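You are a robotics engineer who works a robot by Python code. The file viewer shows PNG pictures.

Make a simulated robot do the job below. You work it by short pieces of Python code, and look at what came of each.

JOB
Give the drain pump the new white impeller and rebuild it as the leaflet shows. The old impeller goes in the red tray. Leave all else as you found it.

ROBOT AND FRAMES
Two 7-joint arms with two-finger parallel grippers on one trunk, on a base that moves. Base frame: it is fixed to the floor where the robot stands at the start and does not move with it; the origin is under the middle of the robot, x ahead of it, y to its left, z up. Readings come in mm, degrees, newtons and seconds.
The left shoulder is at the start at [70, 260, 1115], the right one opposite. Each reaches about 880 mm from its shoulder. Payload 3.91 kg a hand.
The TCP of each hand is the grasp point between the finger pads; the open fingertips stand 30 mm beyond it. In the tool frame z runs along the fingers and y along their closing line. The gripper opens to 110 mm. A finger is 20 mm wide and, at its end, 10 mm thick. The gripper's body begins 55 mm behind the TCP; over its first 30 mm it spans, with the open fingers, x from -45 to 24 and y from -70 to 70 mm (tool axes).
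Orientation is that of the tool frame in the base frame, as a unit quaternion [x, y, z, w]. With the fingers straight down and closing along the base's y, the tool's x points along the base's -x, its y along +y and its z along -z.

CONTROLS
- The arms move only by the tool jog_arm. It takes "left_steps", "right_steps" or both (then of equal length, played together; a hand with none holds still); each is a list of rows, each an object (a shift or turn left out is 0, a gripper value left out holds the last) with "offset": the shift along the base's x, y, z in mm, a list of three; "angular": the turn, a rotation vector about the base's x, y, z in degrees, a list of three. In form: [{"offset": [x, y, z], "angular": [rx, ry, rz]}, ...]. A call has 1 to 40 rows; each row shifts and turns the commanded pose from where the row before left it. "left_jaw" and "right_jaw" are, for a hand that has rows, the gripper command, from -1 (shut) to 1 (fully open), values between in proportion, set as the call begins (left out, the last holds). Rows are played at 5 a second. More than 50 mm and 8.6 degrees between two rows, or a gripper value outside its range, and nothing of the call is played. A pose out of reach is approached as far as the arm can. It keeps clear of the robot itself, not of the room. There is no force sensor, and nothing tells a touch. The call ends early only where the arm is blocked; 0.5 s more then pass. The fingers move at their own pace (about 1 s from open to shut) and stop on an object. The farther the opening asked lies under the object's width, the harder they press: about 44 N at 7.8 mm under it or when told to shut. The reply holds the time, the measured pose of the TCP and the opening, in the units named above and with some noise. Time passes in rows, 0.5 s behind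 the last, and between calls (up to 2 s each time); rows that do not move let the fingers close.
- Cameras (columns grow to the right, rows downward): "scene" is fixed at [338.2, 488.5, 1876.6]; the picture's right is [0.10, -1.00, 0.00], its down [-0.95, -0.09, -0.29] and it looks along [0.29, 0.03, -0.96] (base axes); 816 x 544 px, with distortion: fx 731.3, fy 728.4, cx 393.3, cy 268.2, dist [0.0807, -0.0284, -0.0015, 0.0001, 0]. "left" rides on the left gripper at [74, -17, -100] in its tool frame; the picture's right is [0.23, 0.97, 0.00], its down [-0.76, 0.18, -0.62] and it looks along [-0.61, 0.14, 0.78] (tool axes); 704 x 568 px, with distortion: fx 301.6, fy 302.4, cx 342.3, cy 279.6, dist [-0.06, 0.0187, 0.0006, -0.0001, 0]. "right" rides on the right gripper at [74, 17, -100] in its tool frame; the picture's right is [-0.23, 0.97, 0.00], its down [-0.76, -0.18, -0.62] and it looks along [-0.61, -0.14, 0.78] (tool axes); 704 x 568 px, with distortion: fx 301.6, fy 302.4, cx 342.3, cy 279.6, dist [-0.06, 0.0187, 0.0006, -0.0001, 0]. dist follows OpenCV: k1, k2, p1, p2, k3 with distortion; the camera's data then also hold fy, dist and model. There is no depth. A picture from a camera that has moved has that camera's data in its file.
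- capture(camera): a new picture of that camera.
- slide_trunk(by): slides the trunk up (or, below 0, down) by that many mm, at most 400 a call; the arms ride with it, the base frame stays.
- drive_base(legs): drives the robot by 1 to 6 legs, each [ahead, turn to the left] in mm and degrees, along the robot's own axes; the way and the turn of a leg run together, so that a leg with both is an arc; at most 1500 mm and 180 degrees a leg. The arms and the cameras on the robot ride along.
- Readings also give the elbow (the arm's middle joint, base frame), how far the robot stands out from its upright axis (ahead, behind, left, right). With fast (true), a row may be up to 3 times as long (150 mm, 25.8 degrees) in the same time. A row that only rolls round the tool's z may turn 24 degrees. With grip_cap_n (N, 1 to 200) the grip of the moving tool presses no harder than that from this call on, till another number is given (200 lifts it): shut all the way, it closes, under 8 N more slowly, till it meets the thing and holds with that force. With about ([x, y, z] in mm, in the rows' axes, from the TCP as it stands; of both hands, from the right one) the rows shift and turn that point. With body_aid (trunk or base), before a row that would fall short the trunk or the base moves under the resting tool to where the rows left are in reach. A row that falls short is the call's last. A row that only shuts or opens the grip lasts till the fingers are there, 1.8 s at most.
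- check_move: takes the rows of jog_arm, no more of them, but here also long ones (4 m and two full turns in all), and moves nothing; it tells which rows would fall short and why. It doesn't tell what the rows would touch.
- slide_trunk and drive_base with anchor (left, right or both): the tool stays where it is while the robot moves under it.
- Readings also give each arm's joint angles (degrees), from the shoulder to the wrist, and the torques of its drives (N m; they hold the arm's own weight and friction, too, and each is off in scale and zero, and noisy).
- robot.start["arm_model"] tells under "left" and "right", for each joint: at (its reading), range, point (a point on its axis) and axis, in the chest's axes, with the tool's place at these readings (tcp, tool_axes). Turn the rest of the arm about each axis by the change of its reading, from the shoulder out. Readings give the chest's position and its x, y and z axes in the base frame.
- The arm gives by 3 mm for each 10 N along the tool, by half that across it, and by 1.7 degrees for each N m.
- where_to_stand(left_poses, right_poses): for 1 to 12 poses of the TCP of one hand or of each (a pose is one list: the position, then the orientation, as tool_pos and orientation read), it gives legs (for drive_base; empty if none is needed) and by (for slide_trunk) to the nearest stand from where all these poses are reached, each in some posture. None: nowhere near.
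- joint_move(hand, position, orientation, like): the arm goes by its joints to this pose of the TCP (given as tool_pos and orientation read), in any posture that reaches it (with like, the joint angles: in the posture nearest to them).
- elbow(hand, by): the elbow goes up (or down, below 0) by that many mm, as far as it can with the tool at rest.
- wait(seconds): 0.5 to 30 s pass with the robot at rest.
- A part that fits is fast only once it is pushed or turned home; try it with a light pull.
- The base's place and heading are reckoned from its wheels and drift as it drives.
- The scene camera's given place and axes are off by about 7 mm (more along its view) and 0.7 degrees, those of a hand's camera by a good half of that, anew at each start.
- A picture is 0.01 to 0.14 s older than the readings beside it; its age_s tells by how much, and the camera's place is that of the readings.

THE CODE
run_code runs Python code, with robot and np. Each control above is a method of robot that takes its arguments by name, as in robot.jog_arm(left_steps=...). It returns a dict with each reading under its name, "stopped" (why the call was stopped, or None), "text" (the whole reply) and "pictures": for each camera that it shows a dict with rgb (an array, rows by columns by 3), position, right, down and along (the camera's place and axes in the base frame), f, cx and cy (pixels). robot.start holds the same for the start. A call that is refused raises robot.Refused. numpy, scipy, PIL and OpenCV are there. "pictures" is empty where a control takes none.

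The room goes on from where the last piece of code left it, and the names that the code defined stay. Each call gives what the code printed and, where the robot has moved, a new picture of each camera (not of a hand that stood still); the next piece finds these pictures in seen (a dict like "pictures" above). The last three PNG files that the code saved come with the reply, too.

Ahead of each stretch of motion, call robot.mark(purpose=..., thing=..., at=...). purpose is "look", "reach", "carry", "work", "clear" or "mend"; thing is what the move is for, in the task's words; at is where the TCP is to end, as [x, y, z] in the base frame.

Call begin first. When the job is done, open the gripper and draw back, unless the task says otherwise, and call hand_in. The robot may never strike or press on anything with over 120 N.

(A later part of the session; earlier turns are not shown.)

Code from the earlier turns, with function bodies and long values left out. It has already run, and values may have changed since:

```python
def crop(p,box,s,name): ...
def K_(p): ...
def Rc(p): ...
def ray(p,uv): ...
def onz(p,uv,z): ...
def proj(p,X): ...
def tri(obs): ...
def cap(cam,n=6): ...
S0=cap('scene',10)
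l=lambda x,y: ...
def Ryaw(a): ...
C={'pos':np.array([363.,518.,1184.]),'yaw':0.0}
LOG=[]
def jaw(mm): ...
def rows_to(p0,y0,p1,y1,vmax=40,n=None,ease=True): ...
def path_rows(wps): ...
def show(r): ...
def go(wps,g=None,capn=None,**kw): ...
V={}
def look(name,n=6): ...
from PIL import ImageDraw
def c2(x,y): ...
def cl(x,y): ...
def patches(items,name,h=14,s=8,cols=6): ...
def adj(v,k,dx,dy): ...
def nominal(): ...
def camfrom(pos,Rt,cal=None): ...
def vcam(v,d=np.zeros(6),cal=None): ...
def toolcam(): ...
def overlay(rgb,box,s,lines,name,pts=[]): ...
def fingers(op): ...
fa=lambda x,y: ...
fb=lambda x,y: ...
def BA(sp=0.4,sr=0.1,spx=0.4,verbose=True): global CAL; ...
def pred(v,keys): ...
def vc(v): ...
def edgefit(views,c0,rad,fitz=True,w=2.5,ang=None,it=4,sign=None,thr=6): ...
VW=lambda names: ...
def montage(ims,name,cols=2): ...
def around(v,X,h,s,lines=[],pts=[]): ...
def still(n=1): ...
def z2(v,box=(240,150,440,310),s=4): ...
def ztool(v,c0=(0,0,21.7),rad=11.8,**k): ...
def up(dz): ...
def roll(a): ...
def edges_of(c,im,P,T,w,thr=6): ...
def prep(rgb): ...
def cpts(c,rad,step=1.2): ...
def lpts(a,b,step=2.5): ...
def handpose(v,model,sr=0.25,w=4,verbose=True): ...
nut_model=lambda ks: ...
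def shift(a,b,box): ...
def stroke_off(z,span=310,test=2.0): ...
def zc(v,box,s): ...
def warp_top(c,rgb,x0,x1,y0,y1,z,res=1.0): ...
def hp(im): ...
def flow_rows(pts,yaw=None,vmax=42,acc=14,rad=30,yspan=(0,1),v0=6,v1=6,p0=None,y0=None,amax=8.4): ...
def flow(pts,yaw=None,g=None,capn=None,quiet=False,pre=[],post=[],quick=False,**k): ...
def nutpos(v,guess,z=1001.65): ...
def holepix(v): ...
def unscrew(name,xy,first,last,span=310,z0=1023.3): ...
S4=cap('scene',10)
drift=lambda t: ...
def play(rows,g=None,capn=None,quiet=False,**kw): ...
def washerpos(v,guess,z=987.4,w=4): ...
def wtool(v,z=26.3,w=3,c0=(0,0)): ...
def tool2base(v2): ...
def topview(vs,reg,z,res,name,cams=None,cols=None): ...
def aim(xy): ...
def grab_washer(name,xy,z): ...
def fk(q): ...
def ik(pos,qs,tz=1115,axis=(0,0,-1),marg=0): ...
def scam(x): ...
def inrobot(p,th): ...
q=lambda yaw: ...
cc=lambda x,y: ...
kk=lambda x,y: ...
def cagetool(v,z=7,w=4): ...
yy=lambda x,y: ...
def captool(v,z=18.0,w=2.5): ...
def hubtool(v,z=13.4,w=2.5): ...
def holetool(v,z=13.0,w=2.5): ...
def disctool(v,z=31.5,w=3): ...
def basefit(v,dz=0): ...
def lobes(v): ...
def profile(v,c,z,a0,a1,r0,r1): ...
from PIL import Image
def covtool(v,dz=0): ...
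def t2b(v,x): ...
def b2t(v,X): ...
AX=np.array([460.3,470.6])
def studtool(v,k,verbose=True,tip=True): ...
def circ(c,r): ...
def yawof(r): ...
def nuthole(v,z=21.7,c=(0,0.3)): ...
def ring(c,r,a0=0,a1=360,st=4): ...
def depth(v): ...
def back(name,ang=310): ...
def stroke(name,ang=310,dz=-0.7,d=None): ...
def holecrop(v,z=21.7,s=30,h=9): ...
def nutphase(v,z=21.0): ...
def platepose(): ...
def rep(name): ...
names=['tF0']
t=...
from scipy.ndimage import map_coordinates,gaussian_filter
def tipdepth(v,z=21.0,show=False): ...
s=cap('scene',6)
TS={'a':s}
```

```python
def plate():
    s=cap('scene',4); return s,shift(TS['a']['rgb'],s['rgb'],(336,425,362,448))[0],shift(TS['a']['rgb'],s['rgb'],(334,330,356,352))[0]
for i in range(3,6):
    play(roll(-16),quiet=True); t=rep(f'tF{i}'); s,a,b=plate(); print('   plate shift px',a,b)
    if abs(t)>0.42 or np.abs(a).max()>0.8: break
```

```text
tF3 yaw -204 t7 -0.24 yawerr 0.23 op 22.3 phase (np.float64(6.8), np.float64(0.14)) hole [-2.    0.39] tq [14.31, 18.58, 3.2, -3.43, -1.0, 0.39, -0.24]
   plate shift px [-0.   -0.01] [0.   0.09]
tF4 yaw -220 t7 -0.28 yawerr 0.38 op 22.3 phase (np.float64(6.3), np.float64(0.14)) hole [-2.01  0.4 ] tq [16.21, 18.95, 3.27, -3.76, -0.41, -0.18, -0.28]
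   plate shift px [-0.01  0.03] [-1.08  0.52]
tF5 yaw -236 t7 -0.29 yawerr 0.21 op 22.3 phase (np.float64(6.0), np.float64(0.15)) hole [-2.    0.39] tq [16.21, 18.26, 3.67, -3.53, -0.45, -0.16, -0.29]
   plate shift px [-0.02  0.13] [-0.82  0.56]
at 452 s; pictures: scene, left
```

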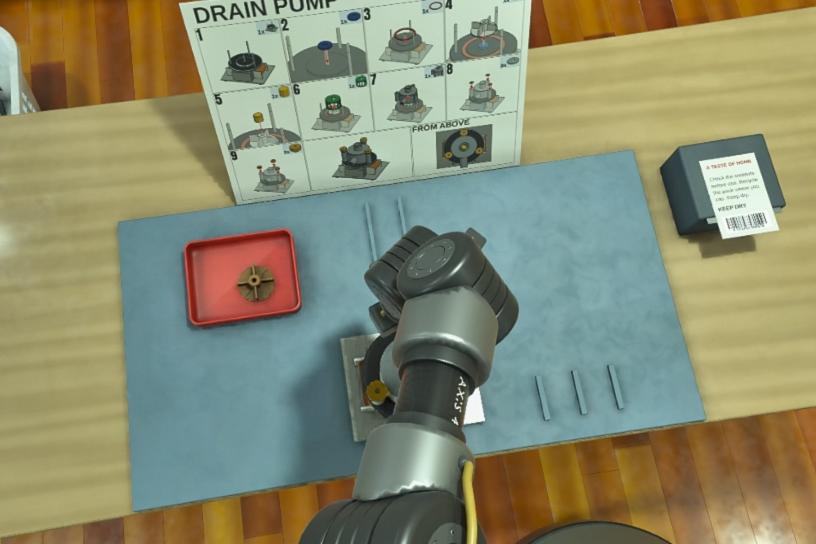

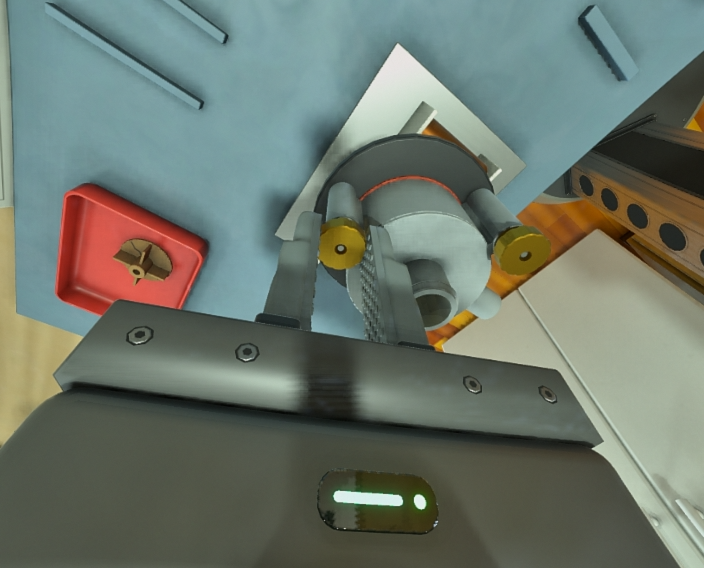

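```python
look('tF5',8)
for v in ['tF3','tF4','tF5','Fo0','sF4c']: print(v,tipdepth(v))
for v in ['tF5','sF4c','nF3','nF6','C19','C2','G1','A3']:
    cv=[(toolcam(),V[v]['rgb'])]; g=b2t(v,[*AX,986.2])
    top=edgefit(cv,g,41.25,fitz='r',w=4); inl=edgefit(cv,g-[0,0,26.5],11.7,fitz='r',w=4); fl=edgefit(cv,g+[0,0,54],65.2,fitz='r',w=4)
    R=Ryaw(V[v]['cmd'][1]); print(v,'top-fl',R.apply(top[0][:3]-fl[0][:3]),'inl-fl',R.apply(inl[0][:3]-fl[0][:3]),round(top[1],2),round(inl[1],2),round(fl[1],2))
montage([z2('tF5',(300,160,560,340),4),holecrop('tF5',s=20)],'a.png')
```

```text
tF3 (np.float64(0.77), np.float64(0.34), array([-0.25,  0.1 ,  2.43,  1.42]))
tF4 (np.float64(0.96), np.float64(0.53), array([-0.26,  0.09,  2.62,  1.48]))
tF5 (np.float64(0.78), np.float64(0.47), array([-0.18,  0.07,  2.7 ,  1.44]))
Fo0 (np.float64(0.78), np.float64(0.42), array([-0.2 ,  0.15,  2.75,  1.4 ]))
sF4c (np.float64(1.24), np.float64(0.95), array([-0.09,  0.41,  2.77,  1.4 ]))
tF5 top-fl [-0.82  0.78 52.94] inl-fl [-0.32  0.74 79.23] 0.13 0.09 0.4
sF4c top-fl [-0.22 -0.49 54.88] inl-fl [-0.18 -0.56 81.2 ] 0.2 0.09 0.36
nF3 top-fl [-0.79 -0.51 54.49] inl-fl [-0.67 -0.77 81.18] 0.21 0.1 0.13
nF6 top-fl [-0.69 -0.36 53.77] inl-fl [-0.46 -0.72 80.77] 0.28 0.08 0.13
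C19 top-fl [-0.27 -0.26 54.  ] inl-fl [-0.35 -0.26 80.48] 0.19 0.09 0.19
C2 top-fl [-0.12 -0.39 53.8 ] inl-fl [ 0.14 -0.21 80.63] 0.31 0.19 0.16
G1 top-fl [-0.43 -0.13 54.06] inl-fl [-0.65 -0.2  80.71] 0.14 0.01 0.16
A3 top-fl [-0.34 -0.21 53.81] inl-fl [-0.49 -0.23 80.65] 0.15 0.09 0.15
at 452 s; pictures: none, as the robot has not moved
```

```python
play(roll(-23.5),quiet=True); t=rep('tF6'); s,a,b=plate(); print('   plate shift px',a,tipdepth('tF6'))
print(nutpos('nF3',(427.2,513),1002.3),nutpos('nF4',(427.2,513),1002.3))
robot.mark(purpose='clear',thing='brass thumb nut',at=[512.4,483.6,1050])
play(still(1),g=34,quiet=True)
p=C['pos'].copy(); a=np.array([427.2,513.3])
rows=flow_rows([[p[0],p[1],1058],[*a,1058],[*a,1038]],yaw=30,rad=[18,14],v0=6,v1=4,yspan=(0.12,1),amax=20)
print(len(rows)); t=robot.check_move(left_steps=rows)['text']; print(t[:300]); assert 'every row' in t
robot.mark(purpose='reach',thing='brass thumb nut',at=[*a,1022.8])
play(rows,fast=True)
look('tNL0'); print(nuthole('tNL0',36.0),depth('tNL0'),tipdepth('tNL0',36))
z2('tNL0',(270,160,410,300),5).save('a.png')
```

```text
tF6 yaw -259 t7 -0.33 yawerr 0.05 op 22.3 phase (np.float64(7.5), np.float64(0.16)) hole [-2.   0.4] tq [15.26, 19.53, 3.29, -4.13, -0.79, -0.44, -0.33]
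   plate shift px [0.01 0.21] (np.float64(0.74), np.float64(0.29), array([-0.24,  0.24,  2.71,  1.44]))
(array([ 428.77,  513.3 , 1002.3 ,   12.13]), array([ 428.64,  513.67, 1002.3 ,    2.85])) (array([ 428.25,  513.6 , 1002.3 ,   12.09]), array([ 428.02,  514.03, 1002.3 ,    2.86]))
17
every row is in reach
t 457.4 cmd [ 427.2  513.3 1038. ] 30.0 err [-0.9 -0.8  0.2] [ 0.03 -0.11  0.38] open 33.9 stopped None
   j [9.6, 129.0, -17.7, 112.7, -68.3, 33.0, 152.9] tq [7.18, 19.04, 4.81, -3.42, -0.11, -0.13, 0.01] chest [-0.3, -0.1, 1114.9]
(array([ 0.8 ,  0.87, 36.  , 12.12]), array([ 0.44,  0.9 , 36.  ,  2.81])) [52.29 52.31] (np.float64(0.91), np.float64(0.6), array([-0.22, -0.08,  2.65,  1.34]))
at 457 s; pictures: scene, left, a.png
```

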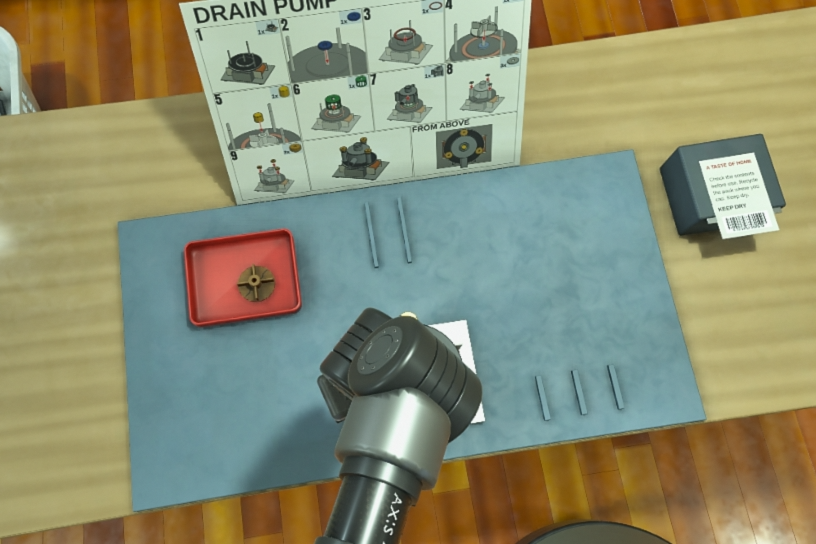

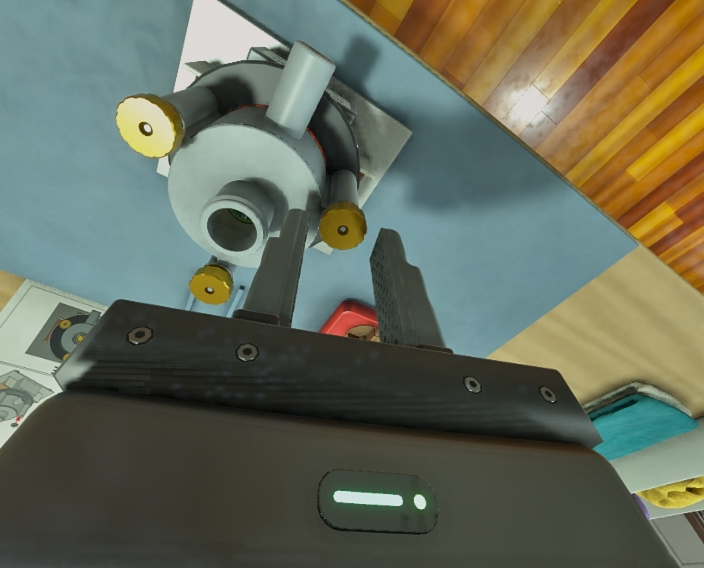

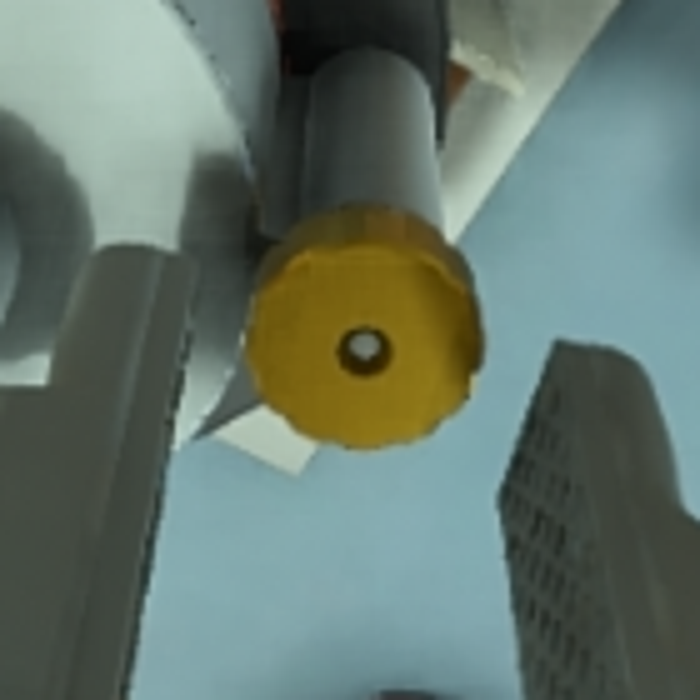

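```python
p=C['pos']+tool2base([0.3,0.45])
flow([[p[0],p[1],1022.8]],vmax=10,v0=4,v1=3,quiet=True)
look('tNL1',4); print(nuthole('tNL1'),depth('tNL1'))
robot.mark(purpose='work',thing='brass thumb nut',at=C['pos'].tolist())
play(still(1)+roll(-143),g=0,capn=200,quiet=True); t=rep('tNL2'); print(tipdepth('tNL2')); names=['tNL2']
for i in range(3,6):
    if abs(t)>0.36: break
    play(roll(-47.5 if abs(t)<0.25 else -23.8),quiet=True); t=rep(f'tNL{i}'); names.append(f'tNL{i}'); print('    ',tipdepth(f'tNL{i}'))
montage([holecrop(v,s=15) for v in names+['G1']],'a.png',7)
```

```text
(array([ 0.36, -0.21, 21.7 , 12.26]), array([-0.14, -0.16, 21.7 ,  2.82])) [37.05 37.05]
tNL2 yaw -113 t7 -0.05 yawerr 0.0 op 22.0 phase (np.float64(8.4), np.float64(0.2)) hole [-1.46  0.45] tq [9.04, 20.14, 4.61, -3.29, -0.9, -0.27, -0.05]
(np.float64(0.76), np.float64(1.36), array([ 0.31, -0.34,  2.38,  1.47]))
tNL3 yaw -160 t7 -0.34 yawerr 0.31 op 22.0 phase (np.float64(7.7), np.float64(0.13)) hole [-1.47  0.49] tq [8.86, 20.48, 4.52, -2.85, -0.27, 0.1, -0.34]
     (np.float64(0.52), np.float64(1.2), array([ 0.37, -0.31,  2.29,  1.51]))
tNL4 yaw -184 t7 -0.31 yawerr 0.29 op 22.0 phase (np.float64(-7.1), np.float64(0.96)) hole [-0.99  0.33] tq [9.32, 20.53, 4.43, -3.89, -0.05, -0.72, -0.31]
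     (np.float64(1.09), np.float64(0.73), array([-0.25, -0.07,  2.32,  1.57]))
tNL5 yaw -208 t7 -0.32 yawerr 0.56 op 22.0 phase (np.float64(-4.2), np.float64(1.36)) hole [-1.1   0.36] tq [9.44, 20.8, 4.71, -4.15, 0.09, -0.46, -0.32]
     (np.float64(0.93), np.float64(1.37), array([ 0.23, -0.25,  2.69,  1.56]))
at 463 s; pictures: scene, left, a.png
```

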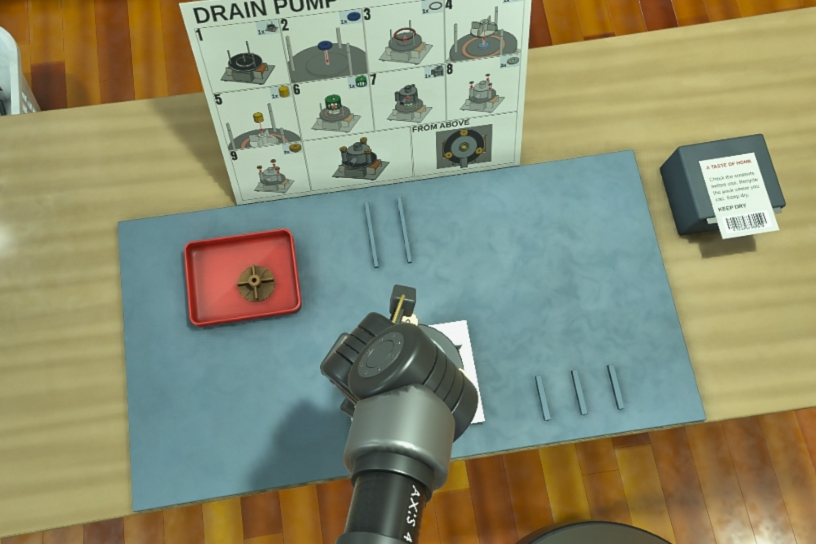

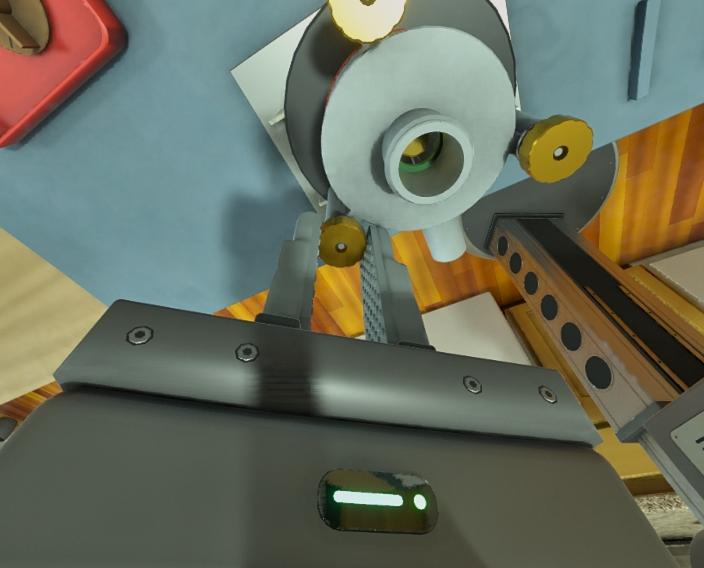

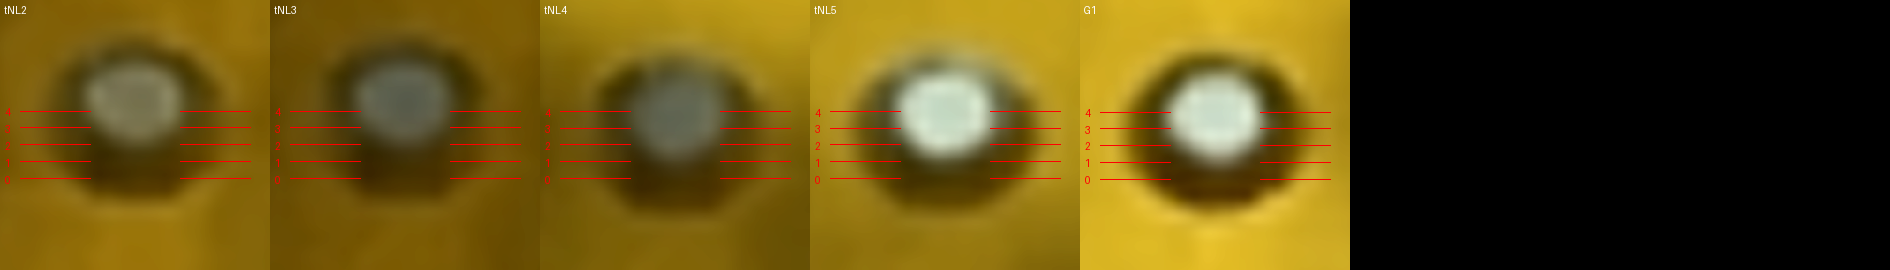

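```python
def nz(v,s=7):
    im=V[v]['rgb'][205:280,305:380].astype(float); im=np.clip(im*(150/np.percentile(im[20:55,20:55,0],60)),0,255).astype(np.uint8)
    im=Image.fromarray(im).resize((75*s,75*s),Image.BICUBIC); ImageDraw.Draw(im).text((4,4),v+' %.0f'%V[v]['cmd'][1],fill=(255,0,0)); return im
montage([nz(v,6) for v in ['tF0','tF1','tF2','tF3','tF4','tF5','tF6','sF5o']],'a.png',4)
montage([nz(v,6) for v in ['tNL2','tNL3','tNL4','tNL5']],'b.png',4)
```

```text
at 463 s; pictures: a.png, b.png
```

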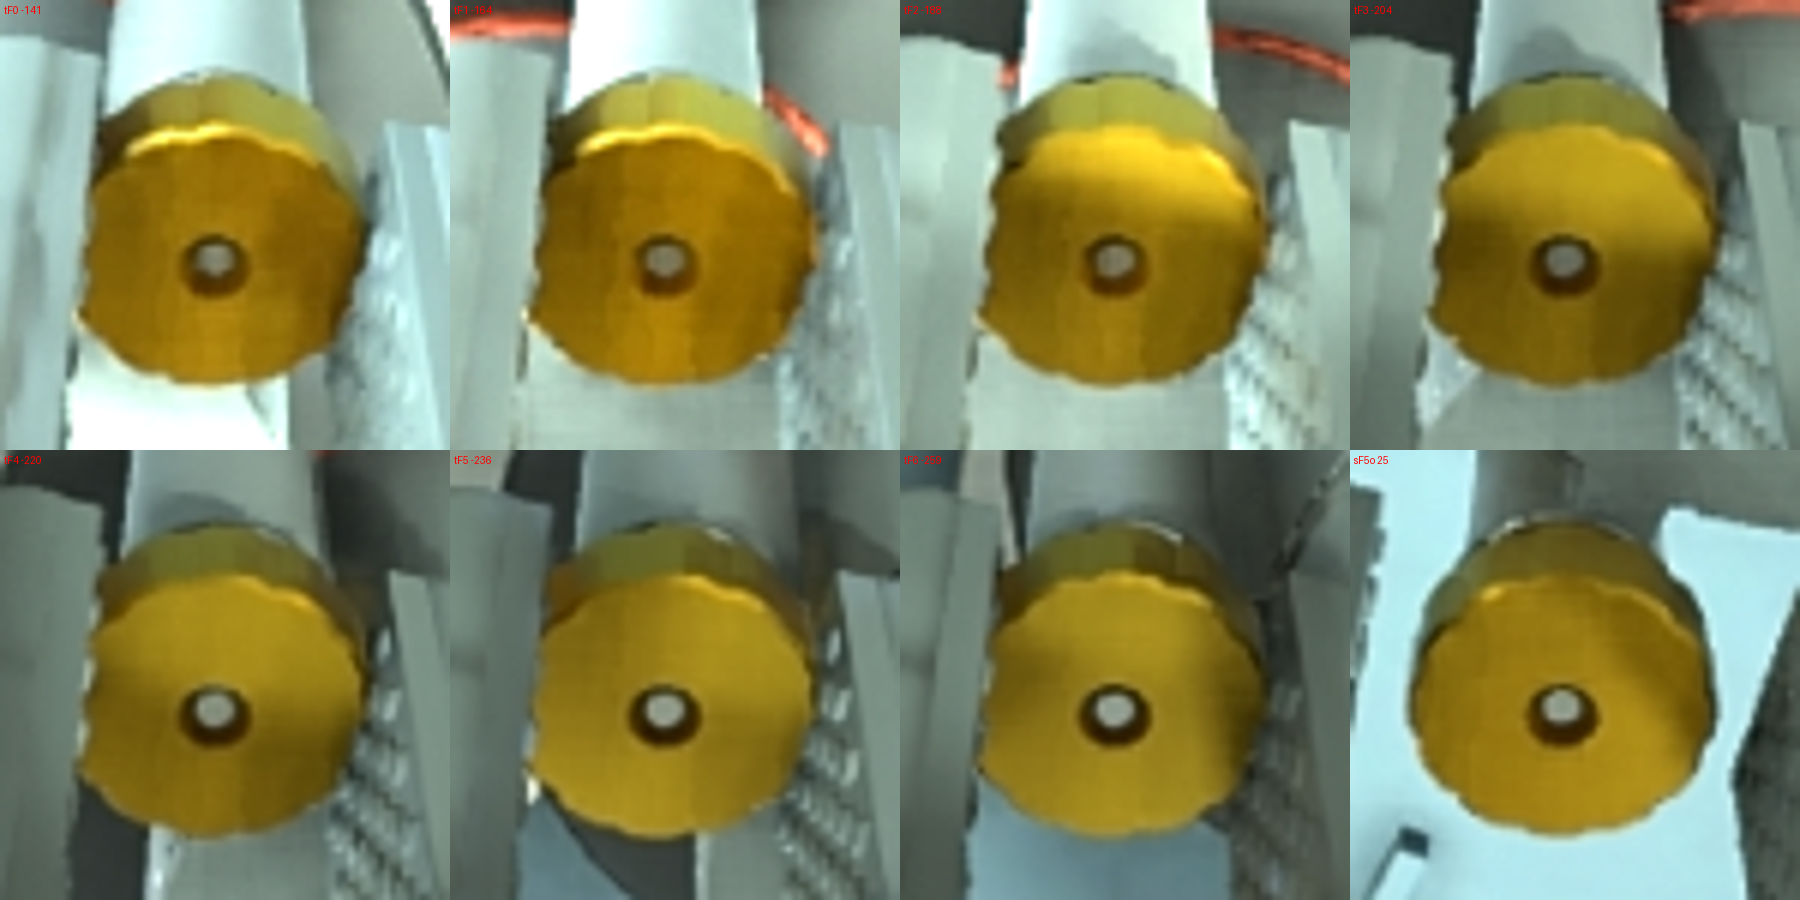

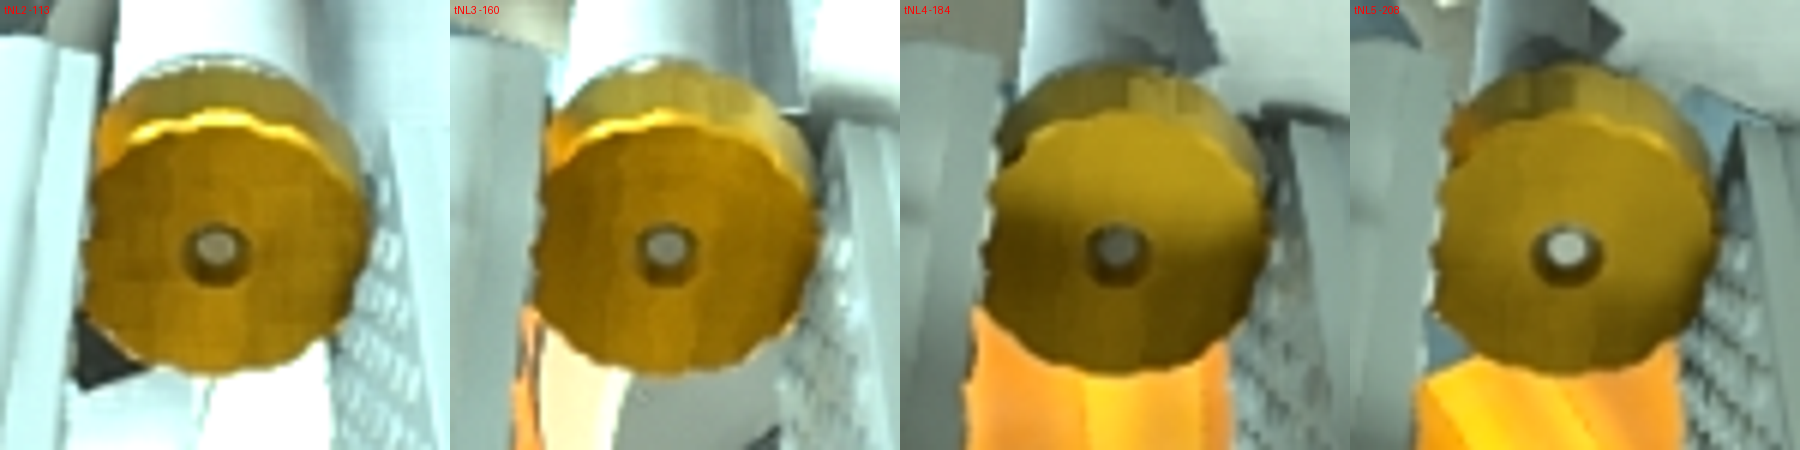

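```python
def tq(n=1):
    return LOG[-1][2]['left_joint torques'][6]
names=[]
for i,ang in zip((6,7,8),(23,22,21.9)):
    play(roll(-ang),quiet=True); t=rep(f'tNL{i}'); names.append(f'tNL{i}'); print('    ',tipdepth(f'tNL{i}'))
    if abs(t)>0.5: break
montage([holecrop(v,s=20) for v in names+['G1','sNL4c']],'a.png',5)
montage([z2(names[-1],(240,130,440,330),4),z2('G1',(240,130,440,330),4)],'b.png')
```

```text
tNL6 yaw -231 t7 -0.28 yawerr 0.28 op 22.0 phase (np.float64(11.4), np.float64(0.17)) hole [-1.02  0.35] tq [9.82, 20.69, 4.77, -4.15, 0.29, -0.59, -0.28]
     (np.float64(0.81), np.float64(0.46), array([-0.26, -0.19,  2.73,  1.46]))
tNL7 yaw -253 t7 -0.8 yawerr 1.17 op 22.6 phase (np.float64(12.1), np.float64(0.17)) hole [-0.69  0.35] tq [9.61, 20.62, 5.08, -3.52, 0.5, -0.59, -0.8]
     (np.float64(0.98), np.float64(1.18), array([ 0.1 , -0.13,  2.81,  1.49]))
at 464 s; pictures: scene, left, a.png, b.png
```

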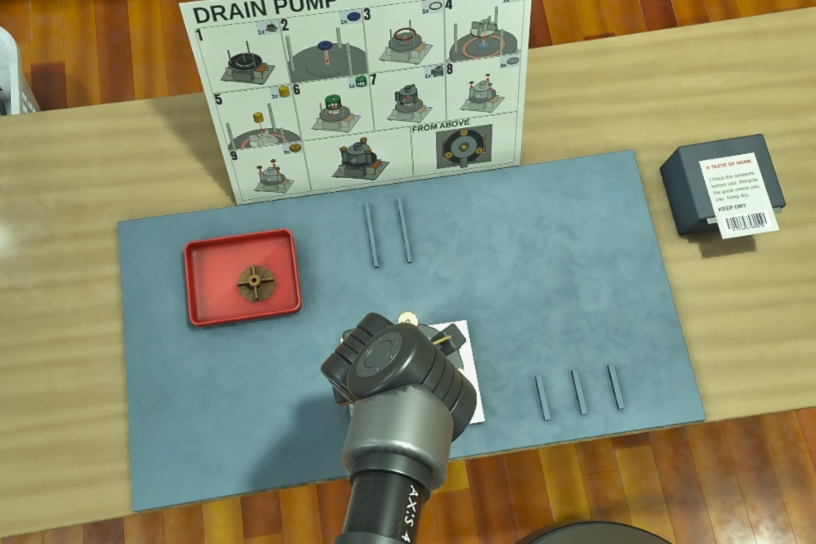

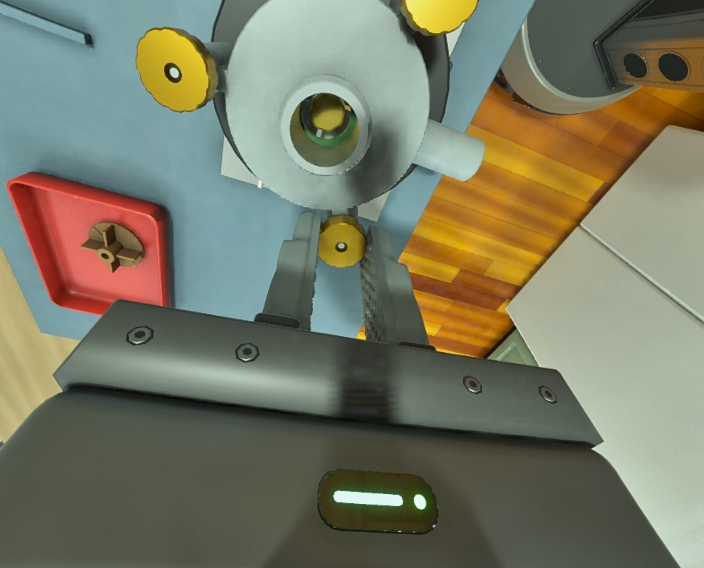

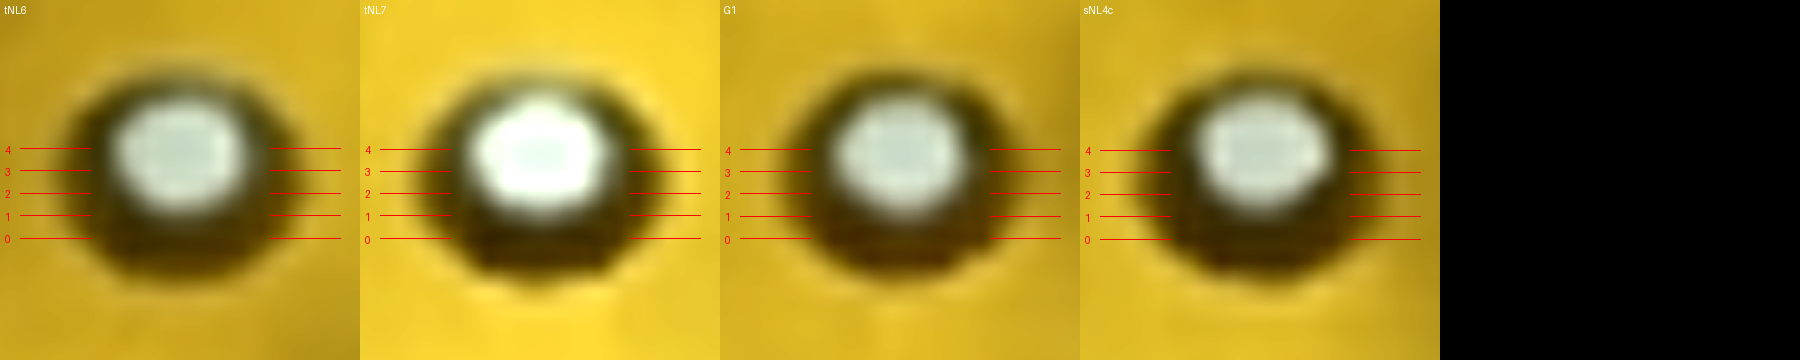

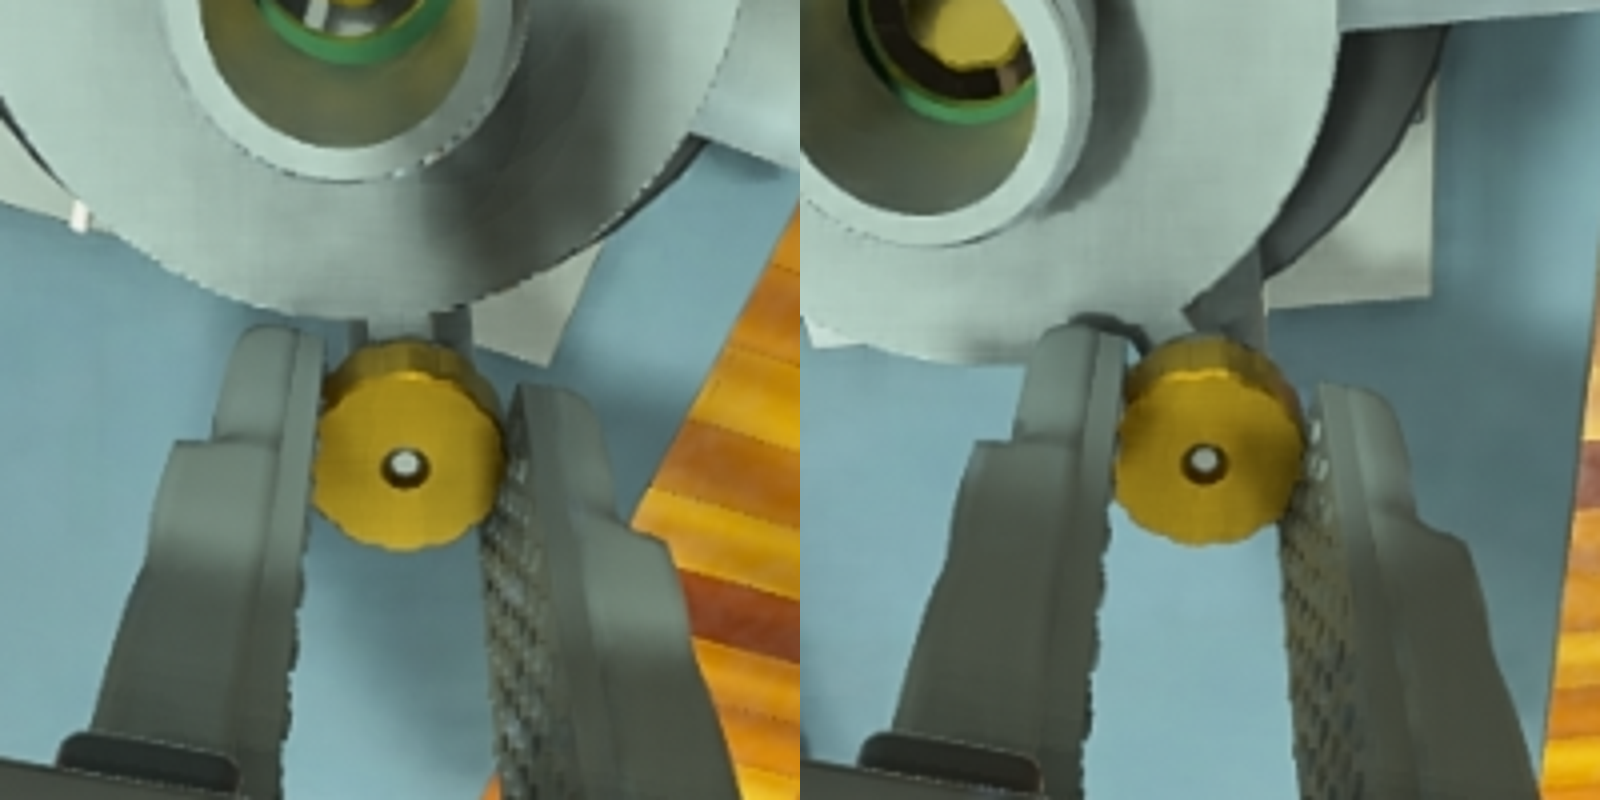

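```python
s,a,b=plate(); print('plate shift px',a)
robot.mark(purpose='clear',thing='brass thumb nut',at=[*C['pos'][:2],1050])
play(still(1),g=34,quiet=True)
p=C['pos'].copy(); a=np.array([450.6,418.1])
rows=flow_rows([[p[0],p[1],1058],[*a,1058],[*a,1038]],yaw=15,rad=[18,14],v0=6,v1=4,yspan=(0.12,1),amax=20)
print(len(rows)); t=robot.check_move(left_steps=rows)['text']; print(t[:300]); assert 'every row' in t
robot.mark(purpose='reach',thing='brass thumb nut',at=[*a,1023.2])
play(rows,fast=True)
look('tNR0'); a,b=nuthole('tNR0',36.2); print(a,b)
d=(a[:2]+b[:2])/2-[0,0.25]; assert np.abs(d).max()<3
p=C['pos']+tool2base(d*0.6)
flow([[p[0],p[1],1023.2]],vmax=10,v0=4,v1=3,quiet=True)
look('tNR1',4); print(nuthole('tNR1'))
robot.mark(purpose='work',thing='brass thumb nut',at=C['pos'].tolist())
play(still(1)+roll(-214),g=0,capn=200,quiet=True); t=rep('tNR2'); names=['tNR2']
for i in range(3,9):
    if abs(t)>0.5 or C['yaw']<-290: break
    play(roll(-20),quiet=True); t=rep(f'tNR{i}'); names.append(f'tNR{i}')
s,a,b=plate(); print('plate shift px',a,tipdepth(names[-1]))
montage([holecrop(v,s=20) for v in names[-2:]+['NRo0']],'a.png',3)
```

```text
plate shift px [-9.23 10.58]
16
every row is in reach
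t 468.6 cmd [ 450.6  418.1 1038. ] 15.0 err [-0.7  1.6  0.5] [-0.13  0.1   0.29] open 33.3 stopped None
   j [-2.0, 126.3, 5.4, 121.0, -71.5, 31.9, 156.9] tq [11.2, 16.8, 4.79, -3.2, -0.01, -0.13, -0.12] chest [0.4, 1.4, 1115.0]
[ 0.92  0.14 36.2  12.09] [ 0.16  0.26 36.2   2.64]
(array([ 0.02, -0.08, 21.7 , 12.18]), array([-0.88,  0.1 , 21.7 ,  2.62]))
tNR2 yaw -199 t7 -0.36 yawerr 0.24 op 22.4 phase (np.float64(-11.5), np.float64(1.44)) hole [-0.23  0.29] tq [13.16, 18.16, 4.84, -4.49, 0.56, -0.87, -0.36]
tNR3 yaw -219 t7 -0.35 yawerr 0.72 op 22.4 phase (np.float64(-10.6), np.float64(0.36)) hole [-0.18  0.25] tq [12.96, 18.44, 4.82, -4.16, 0.24, -0.63, -0.35]
tNR4 yaw -239 t7 -0.43 yawerr 0.43 op 22.4 phase (np.float64(7.5), np.float64(0.15)) hole [-0.13  0.22] tq [13.39, 17.93, 5.61, -4.16, 1.1, -0.72, -0.43]
tNR5 yaw -259 t7 -0.41 yawerr 0.61 op 22.4 phase (np.float64(7.2), np.float64(0.12)) hole [-0.13  0.23] tq [12.71, 17.11, 5.62, -3.29, 0.99, -0.16, -0.41]
tNR6 yaw -279 t7 -0.47 yawerr 0.73 op 22.4 phase (np.float64(8.0), np.float64(0.13)) hole [-0.16  0.25] tq [12.53, 17.08, 5.2, -3.24, 1.03, -0.16, -0.47]
tNR7 yaw -299 t7 -0.51 yawerr 0.75 op 22.5 phase (np.float64(8.6), np.float64(0.14)) hole [-0.21  0.25] tq [12.17, 17.33, 5.27, -3.13, 0.91, -0.11, -0.51]
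plate shift px [0.39 0.81] (np.float64(0.82), np.float64(1.1), array([ 0.18, -0.04,  2.74,  1.41]))
at 475 s; pictures: scene, left, a.png
```

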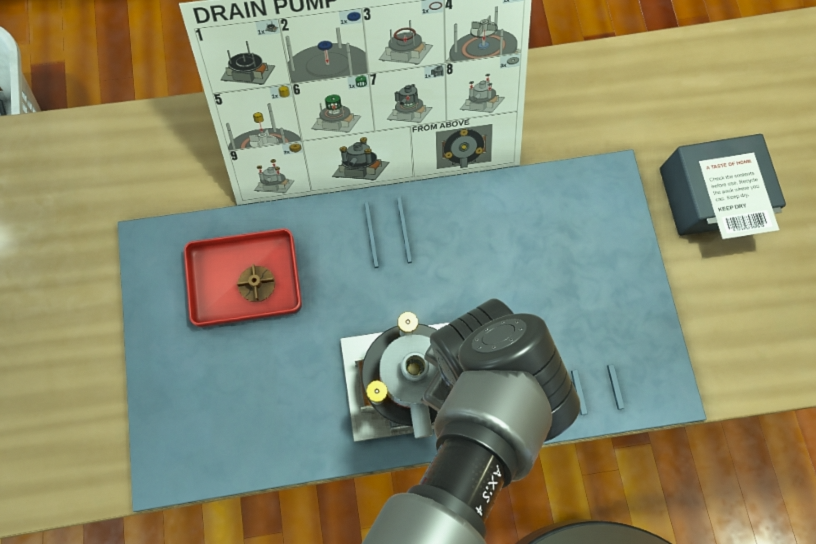

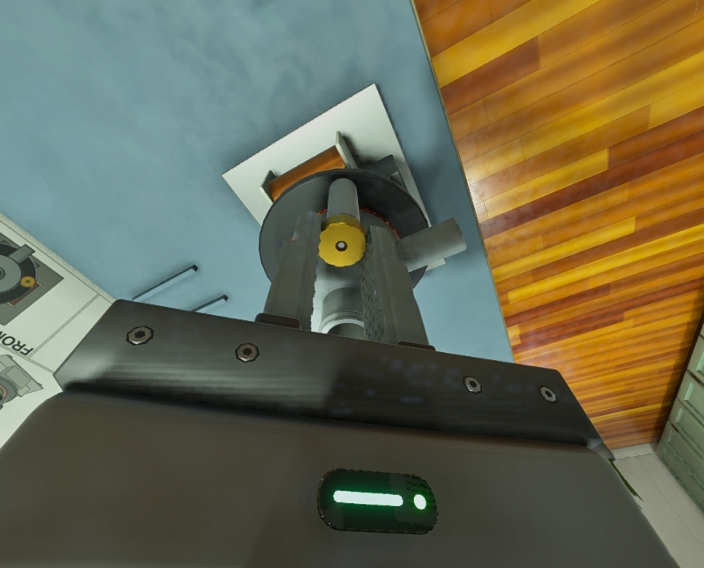

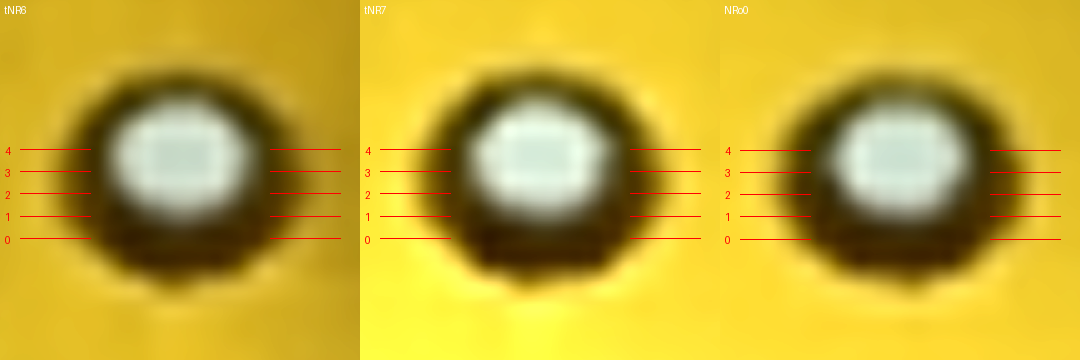

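```python
print(LOG[-1][2]['left_joint angles'],LOG[-1][2]["left joints allow a turn about the tool's z of"])
room=172+LOG[-1][2]['left_joint angles'][6]; ang=min(13,room-4); print(ang)
play(roll(-ang),quiet=True); t=rep('tNR8'); print(tipdepth('tNR8'),plate()[1],LOG[-1][2]['left_joint angles'])
```

```text
[-2.7, 134.9, -6.7, 123.2, -54.9, 31.0, -153.7] [20.0, -320.0]
13
tNR8 yaw -312 t7 -0.8 yawerr 1.13 op 22.7 phase (np.float64(13.1), np.float64(0.14)) hole [-0.65  0.26] tq [11.67, 17.32, 5.54, -3.87, 1.06, -0.33, -0.8]
(np.float64(0.86), np.float64(1.02), array([ 0.04, -0.26,  2.74,  1.4 ])) [0.33 0.85] [-2.7, 135.2, -7.1, 123.2, -54.2, 31.1, -166.4]
at 476 s; pictures: scene, left
```

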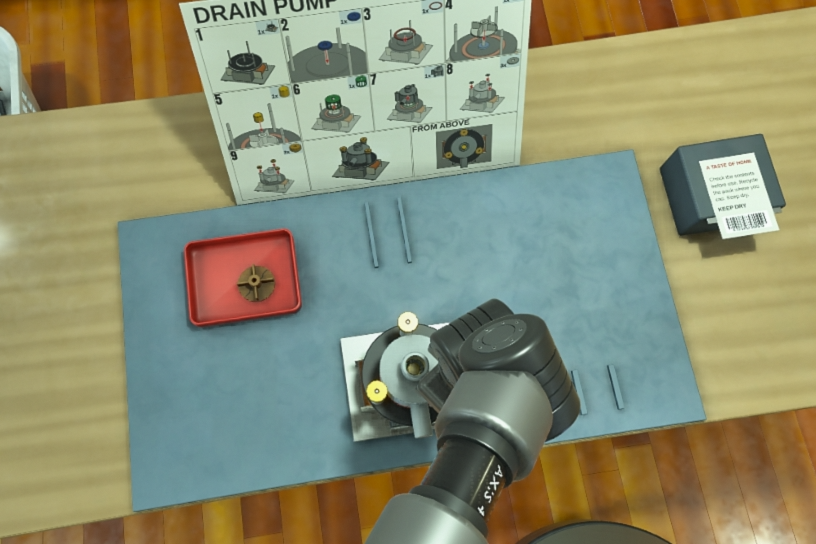

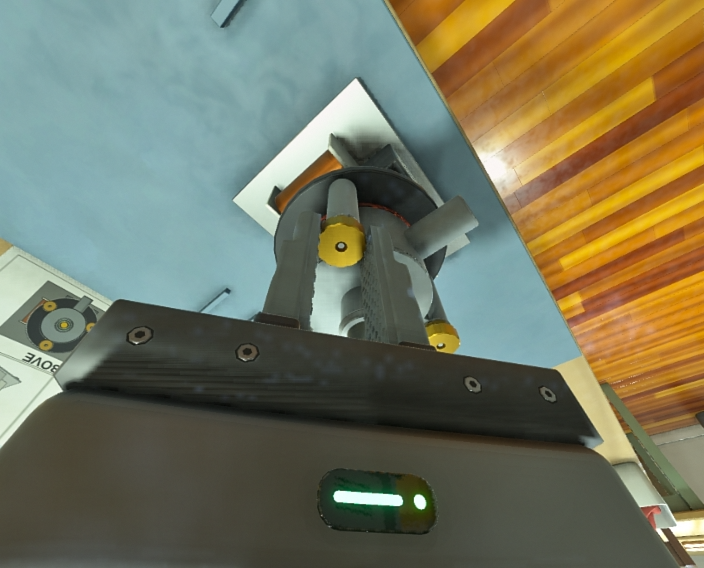

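```python
robot.mark(purpose='clear',thing='brass thumb nut',at=[*C['pos'][:2],1050])
play(still(1),g=34,quiet=True)
p=C['pos'].copy(); a=np.array([512.5,483.3])
rows=flow_rows([[p[0],p[1],1056],[*a,1056],[*a,1038]],yaw=-190,rad=[17,14],v0=6,v1=4,yspan=(0.1,1),amax=17,vmax=30)
print(len(rows)); t=robot.check_move(left_steps=rows)['text']; print(t[:300]); assert 'every row' in t
robot.mark(purpose='reach',thing='brass thumb nut',at=[*a,1023])
play(rows,fast=True)
look('uF0'); a,b=nuthole('uF0',36.0); print(a,b)
d=(a[:2]+b[:2])/2-[0,0.25]; assert np.abs(d).max()<3
p=C['pos']+tool2base(d*0.6)
flow([[p[0],p[1],1023.0]],vmax=10,v0=4,v1=3,quiet=True)
look('uF1',4); print(nuthole('uF1'))
robot.mark(purpose='work',thing='brass thumb nut',at=C['pos'].tolist())
play(still(1)+roll(-23),g=0,capn=200,quiet=True); t=rep('uF2'); names=['uF2']
for i in range(3,9):
    if abs(t)>0.68 or C['yaw']<-280: break
    play(roll(-15),quiet=True); t=rep(f'uF{i}'); names.append(f'uF{i}')
s,a,b=plate(); print('plate shift px',a,tipdepth(names[-1]))
montage([holecrop(v,s=20) for v in names[-2:]+['Fo0']],'a.png',3)
```

```text
8
every row is in reach
t 478.6 cmd [ 512.5  483.3 1038. ] -190.0 err [ 0.5 -1.5 -0.3] [0.01 0.11 0.24] open 33.6 stopped None
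   j [-11.5, 128.8, 0.9, 100.2, -69.2, 34.9, -65.7] tq [14.92, 18.71, 4.98, -2.76, -0.09, -0.27, -0.01] chest [0.7, 1.2, 1115.5]
[ 0.75 -0.73 36.   11.93] [ 0.44 -0.5  36.    2.83]
(array([ 0.46,  0.24, 21.7 , 12.1 ]), array([-0.02,  0.47, 21.7 ,  2.83]))
uF2 yaw -213 t7 0.11 yawerr 0.12 op 22.3 phase (np.float64(-9.2), np.float64(0.17)) hole [-0.13  0.21] tq [15.36, 19.07, 4.54, -3.27, -0.06, -0.38, 0.11]
uF3 yaw -228 t7 -0.51 yawerr 0.46 op 22.2 phase (np.float64(-7.1), np.float64(0.18)) hole [-0.21  0.2 ] tq [13.79, 19.01, 4.68, -3.26, 0.22, -0.42, -0.51]
uF4 yaw -243 t7 -0.53 yawerr 0.99 op 22.3 phase (np.float64(-6.5), np.float64(0.2)) hole [-0.2  0.2] tq [14.13, 19.36, 4.7, -2.89, 0.41, -0.15, -0.53]
uF5 yaw -258 t7 -0.62 yawerr 0.82 op 22.3 phase (np.float64(-6.3), np.float64(0.16)) hole [-0.21  0.18] tq [14.99, 18.71, 4.08, -3.35, 0.48, -0.35, -0.62]
uF6 yaw -273 t7 -0.67 yawerr 1.06 op 22.3 phase (np.float64(-6.0), np.float64(0.16)) hole [-0.21  0.18] tq [14.26, 18.51, 4.06, -3.51, 0.52, -0.15, -0.67]
uF7 yaw -288 t7 -0.74 yawerr 0.85 op 23.0 phase (np.float64(0.5), np.float64(0.16)) hole [0.05 0.17] tq [14.78, 18.61, 4.02, -3.55, 0.43, -0.22, -0.74]
plate shift px [-0.26  0.28] (np.float64(0.75), np.float64(1.12), array([ 0.23, -0.02,  2.74,  1.4 ]))
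at 484 s; pictures: scene, left, a.png
```

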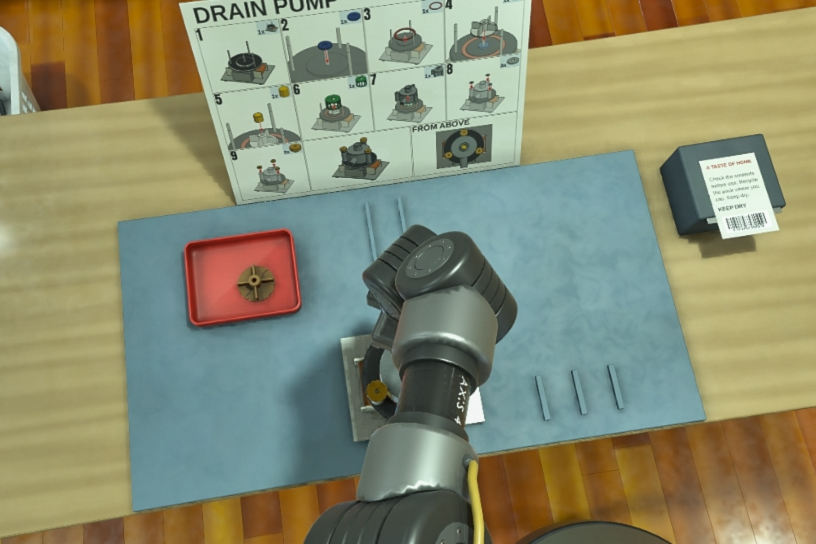

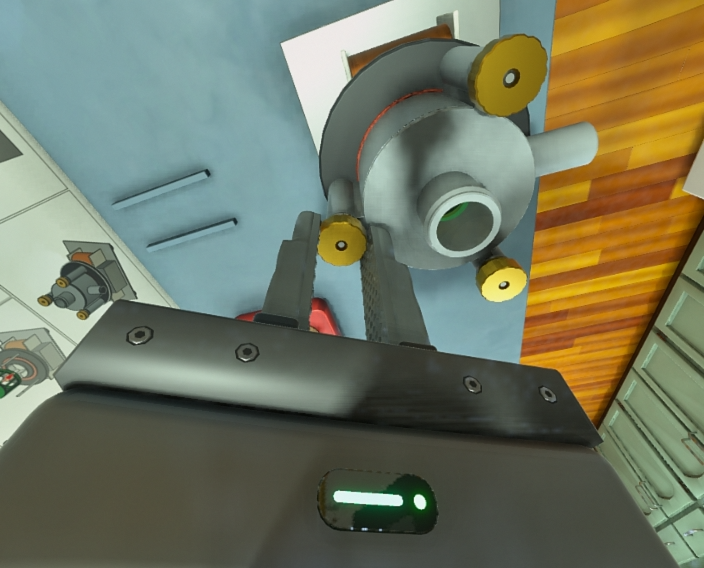

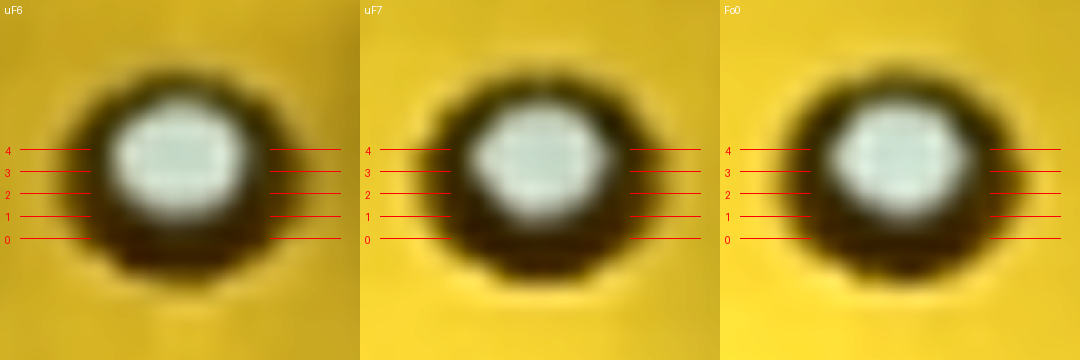

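```python
robot.mark(purpose='clear',thing='drain pump',at=[340,560,1170])
play(still(1),g=34,quiet=True)
p=C['pos'].copy()
flow([[p[0],p[1],1062]],vmax=22,v0=5,v1=14,quiet=True)
look('E0')
rows=flow_rows([[490,492,1110],[340,560,1170]],yaw=-215,rad=30,v0=12,v1=5)
t=robot.check_move(left_steps=rows)['text']; print(t[:300]); assert 'every row' in t
play(rows,g=110)
look('E1'); s=cap('scene',8); TS['end']=s
Image.fromarray(s['rgb']).resize((1632,1088),Image.LANCZOS).save('a.png')
s0=S0['rgb'] if isinstance(S0,dict) else S0
Image.fromarray(s0).resize((1632,1088),Image.LANCZOS).save('b.png')
z2('E0',(240,20,620,320),4).save('c.png')
```

```text
every row is in reach
t 488.0 cmd [ 340.  560. 1170.] -215.0 err [1.1 1.  1. ] [0.   0.   0.09] open 110.0 stopped None
   j [19.8, 145.9, -27.5, 102.4, -79.7, 50.7, -118.8] tq [1.71, 17.3, 4.08, -4.52, -0.1, -0.08, -0.1] chest [0.6, 1.6, 1115.0]
at 488 s; pictures: scene, left, a.png, b.png, c.png
```

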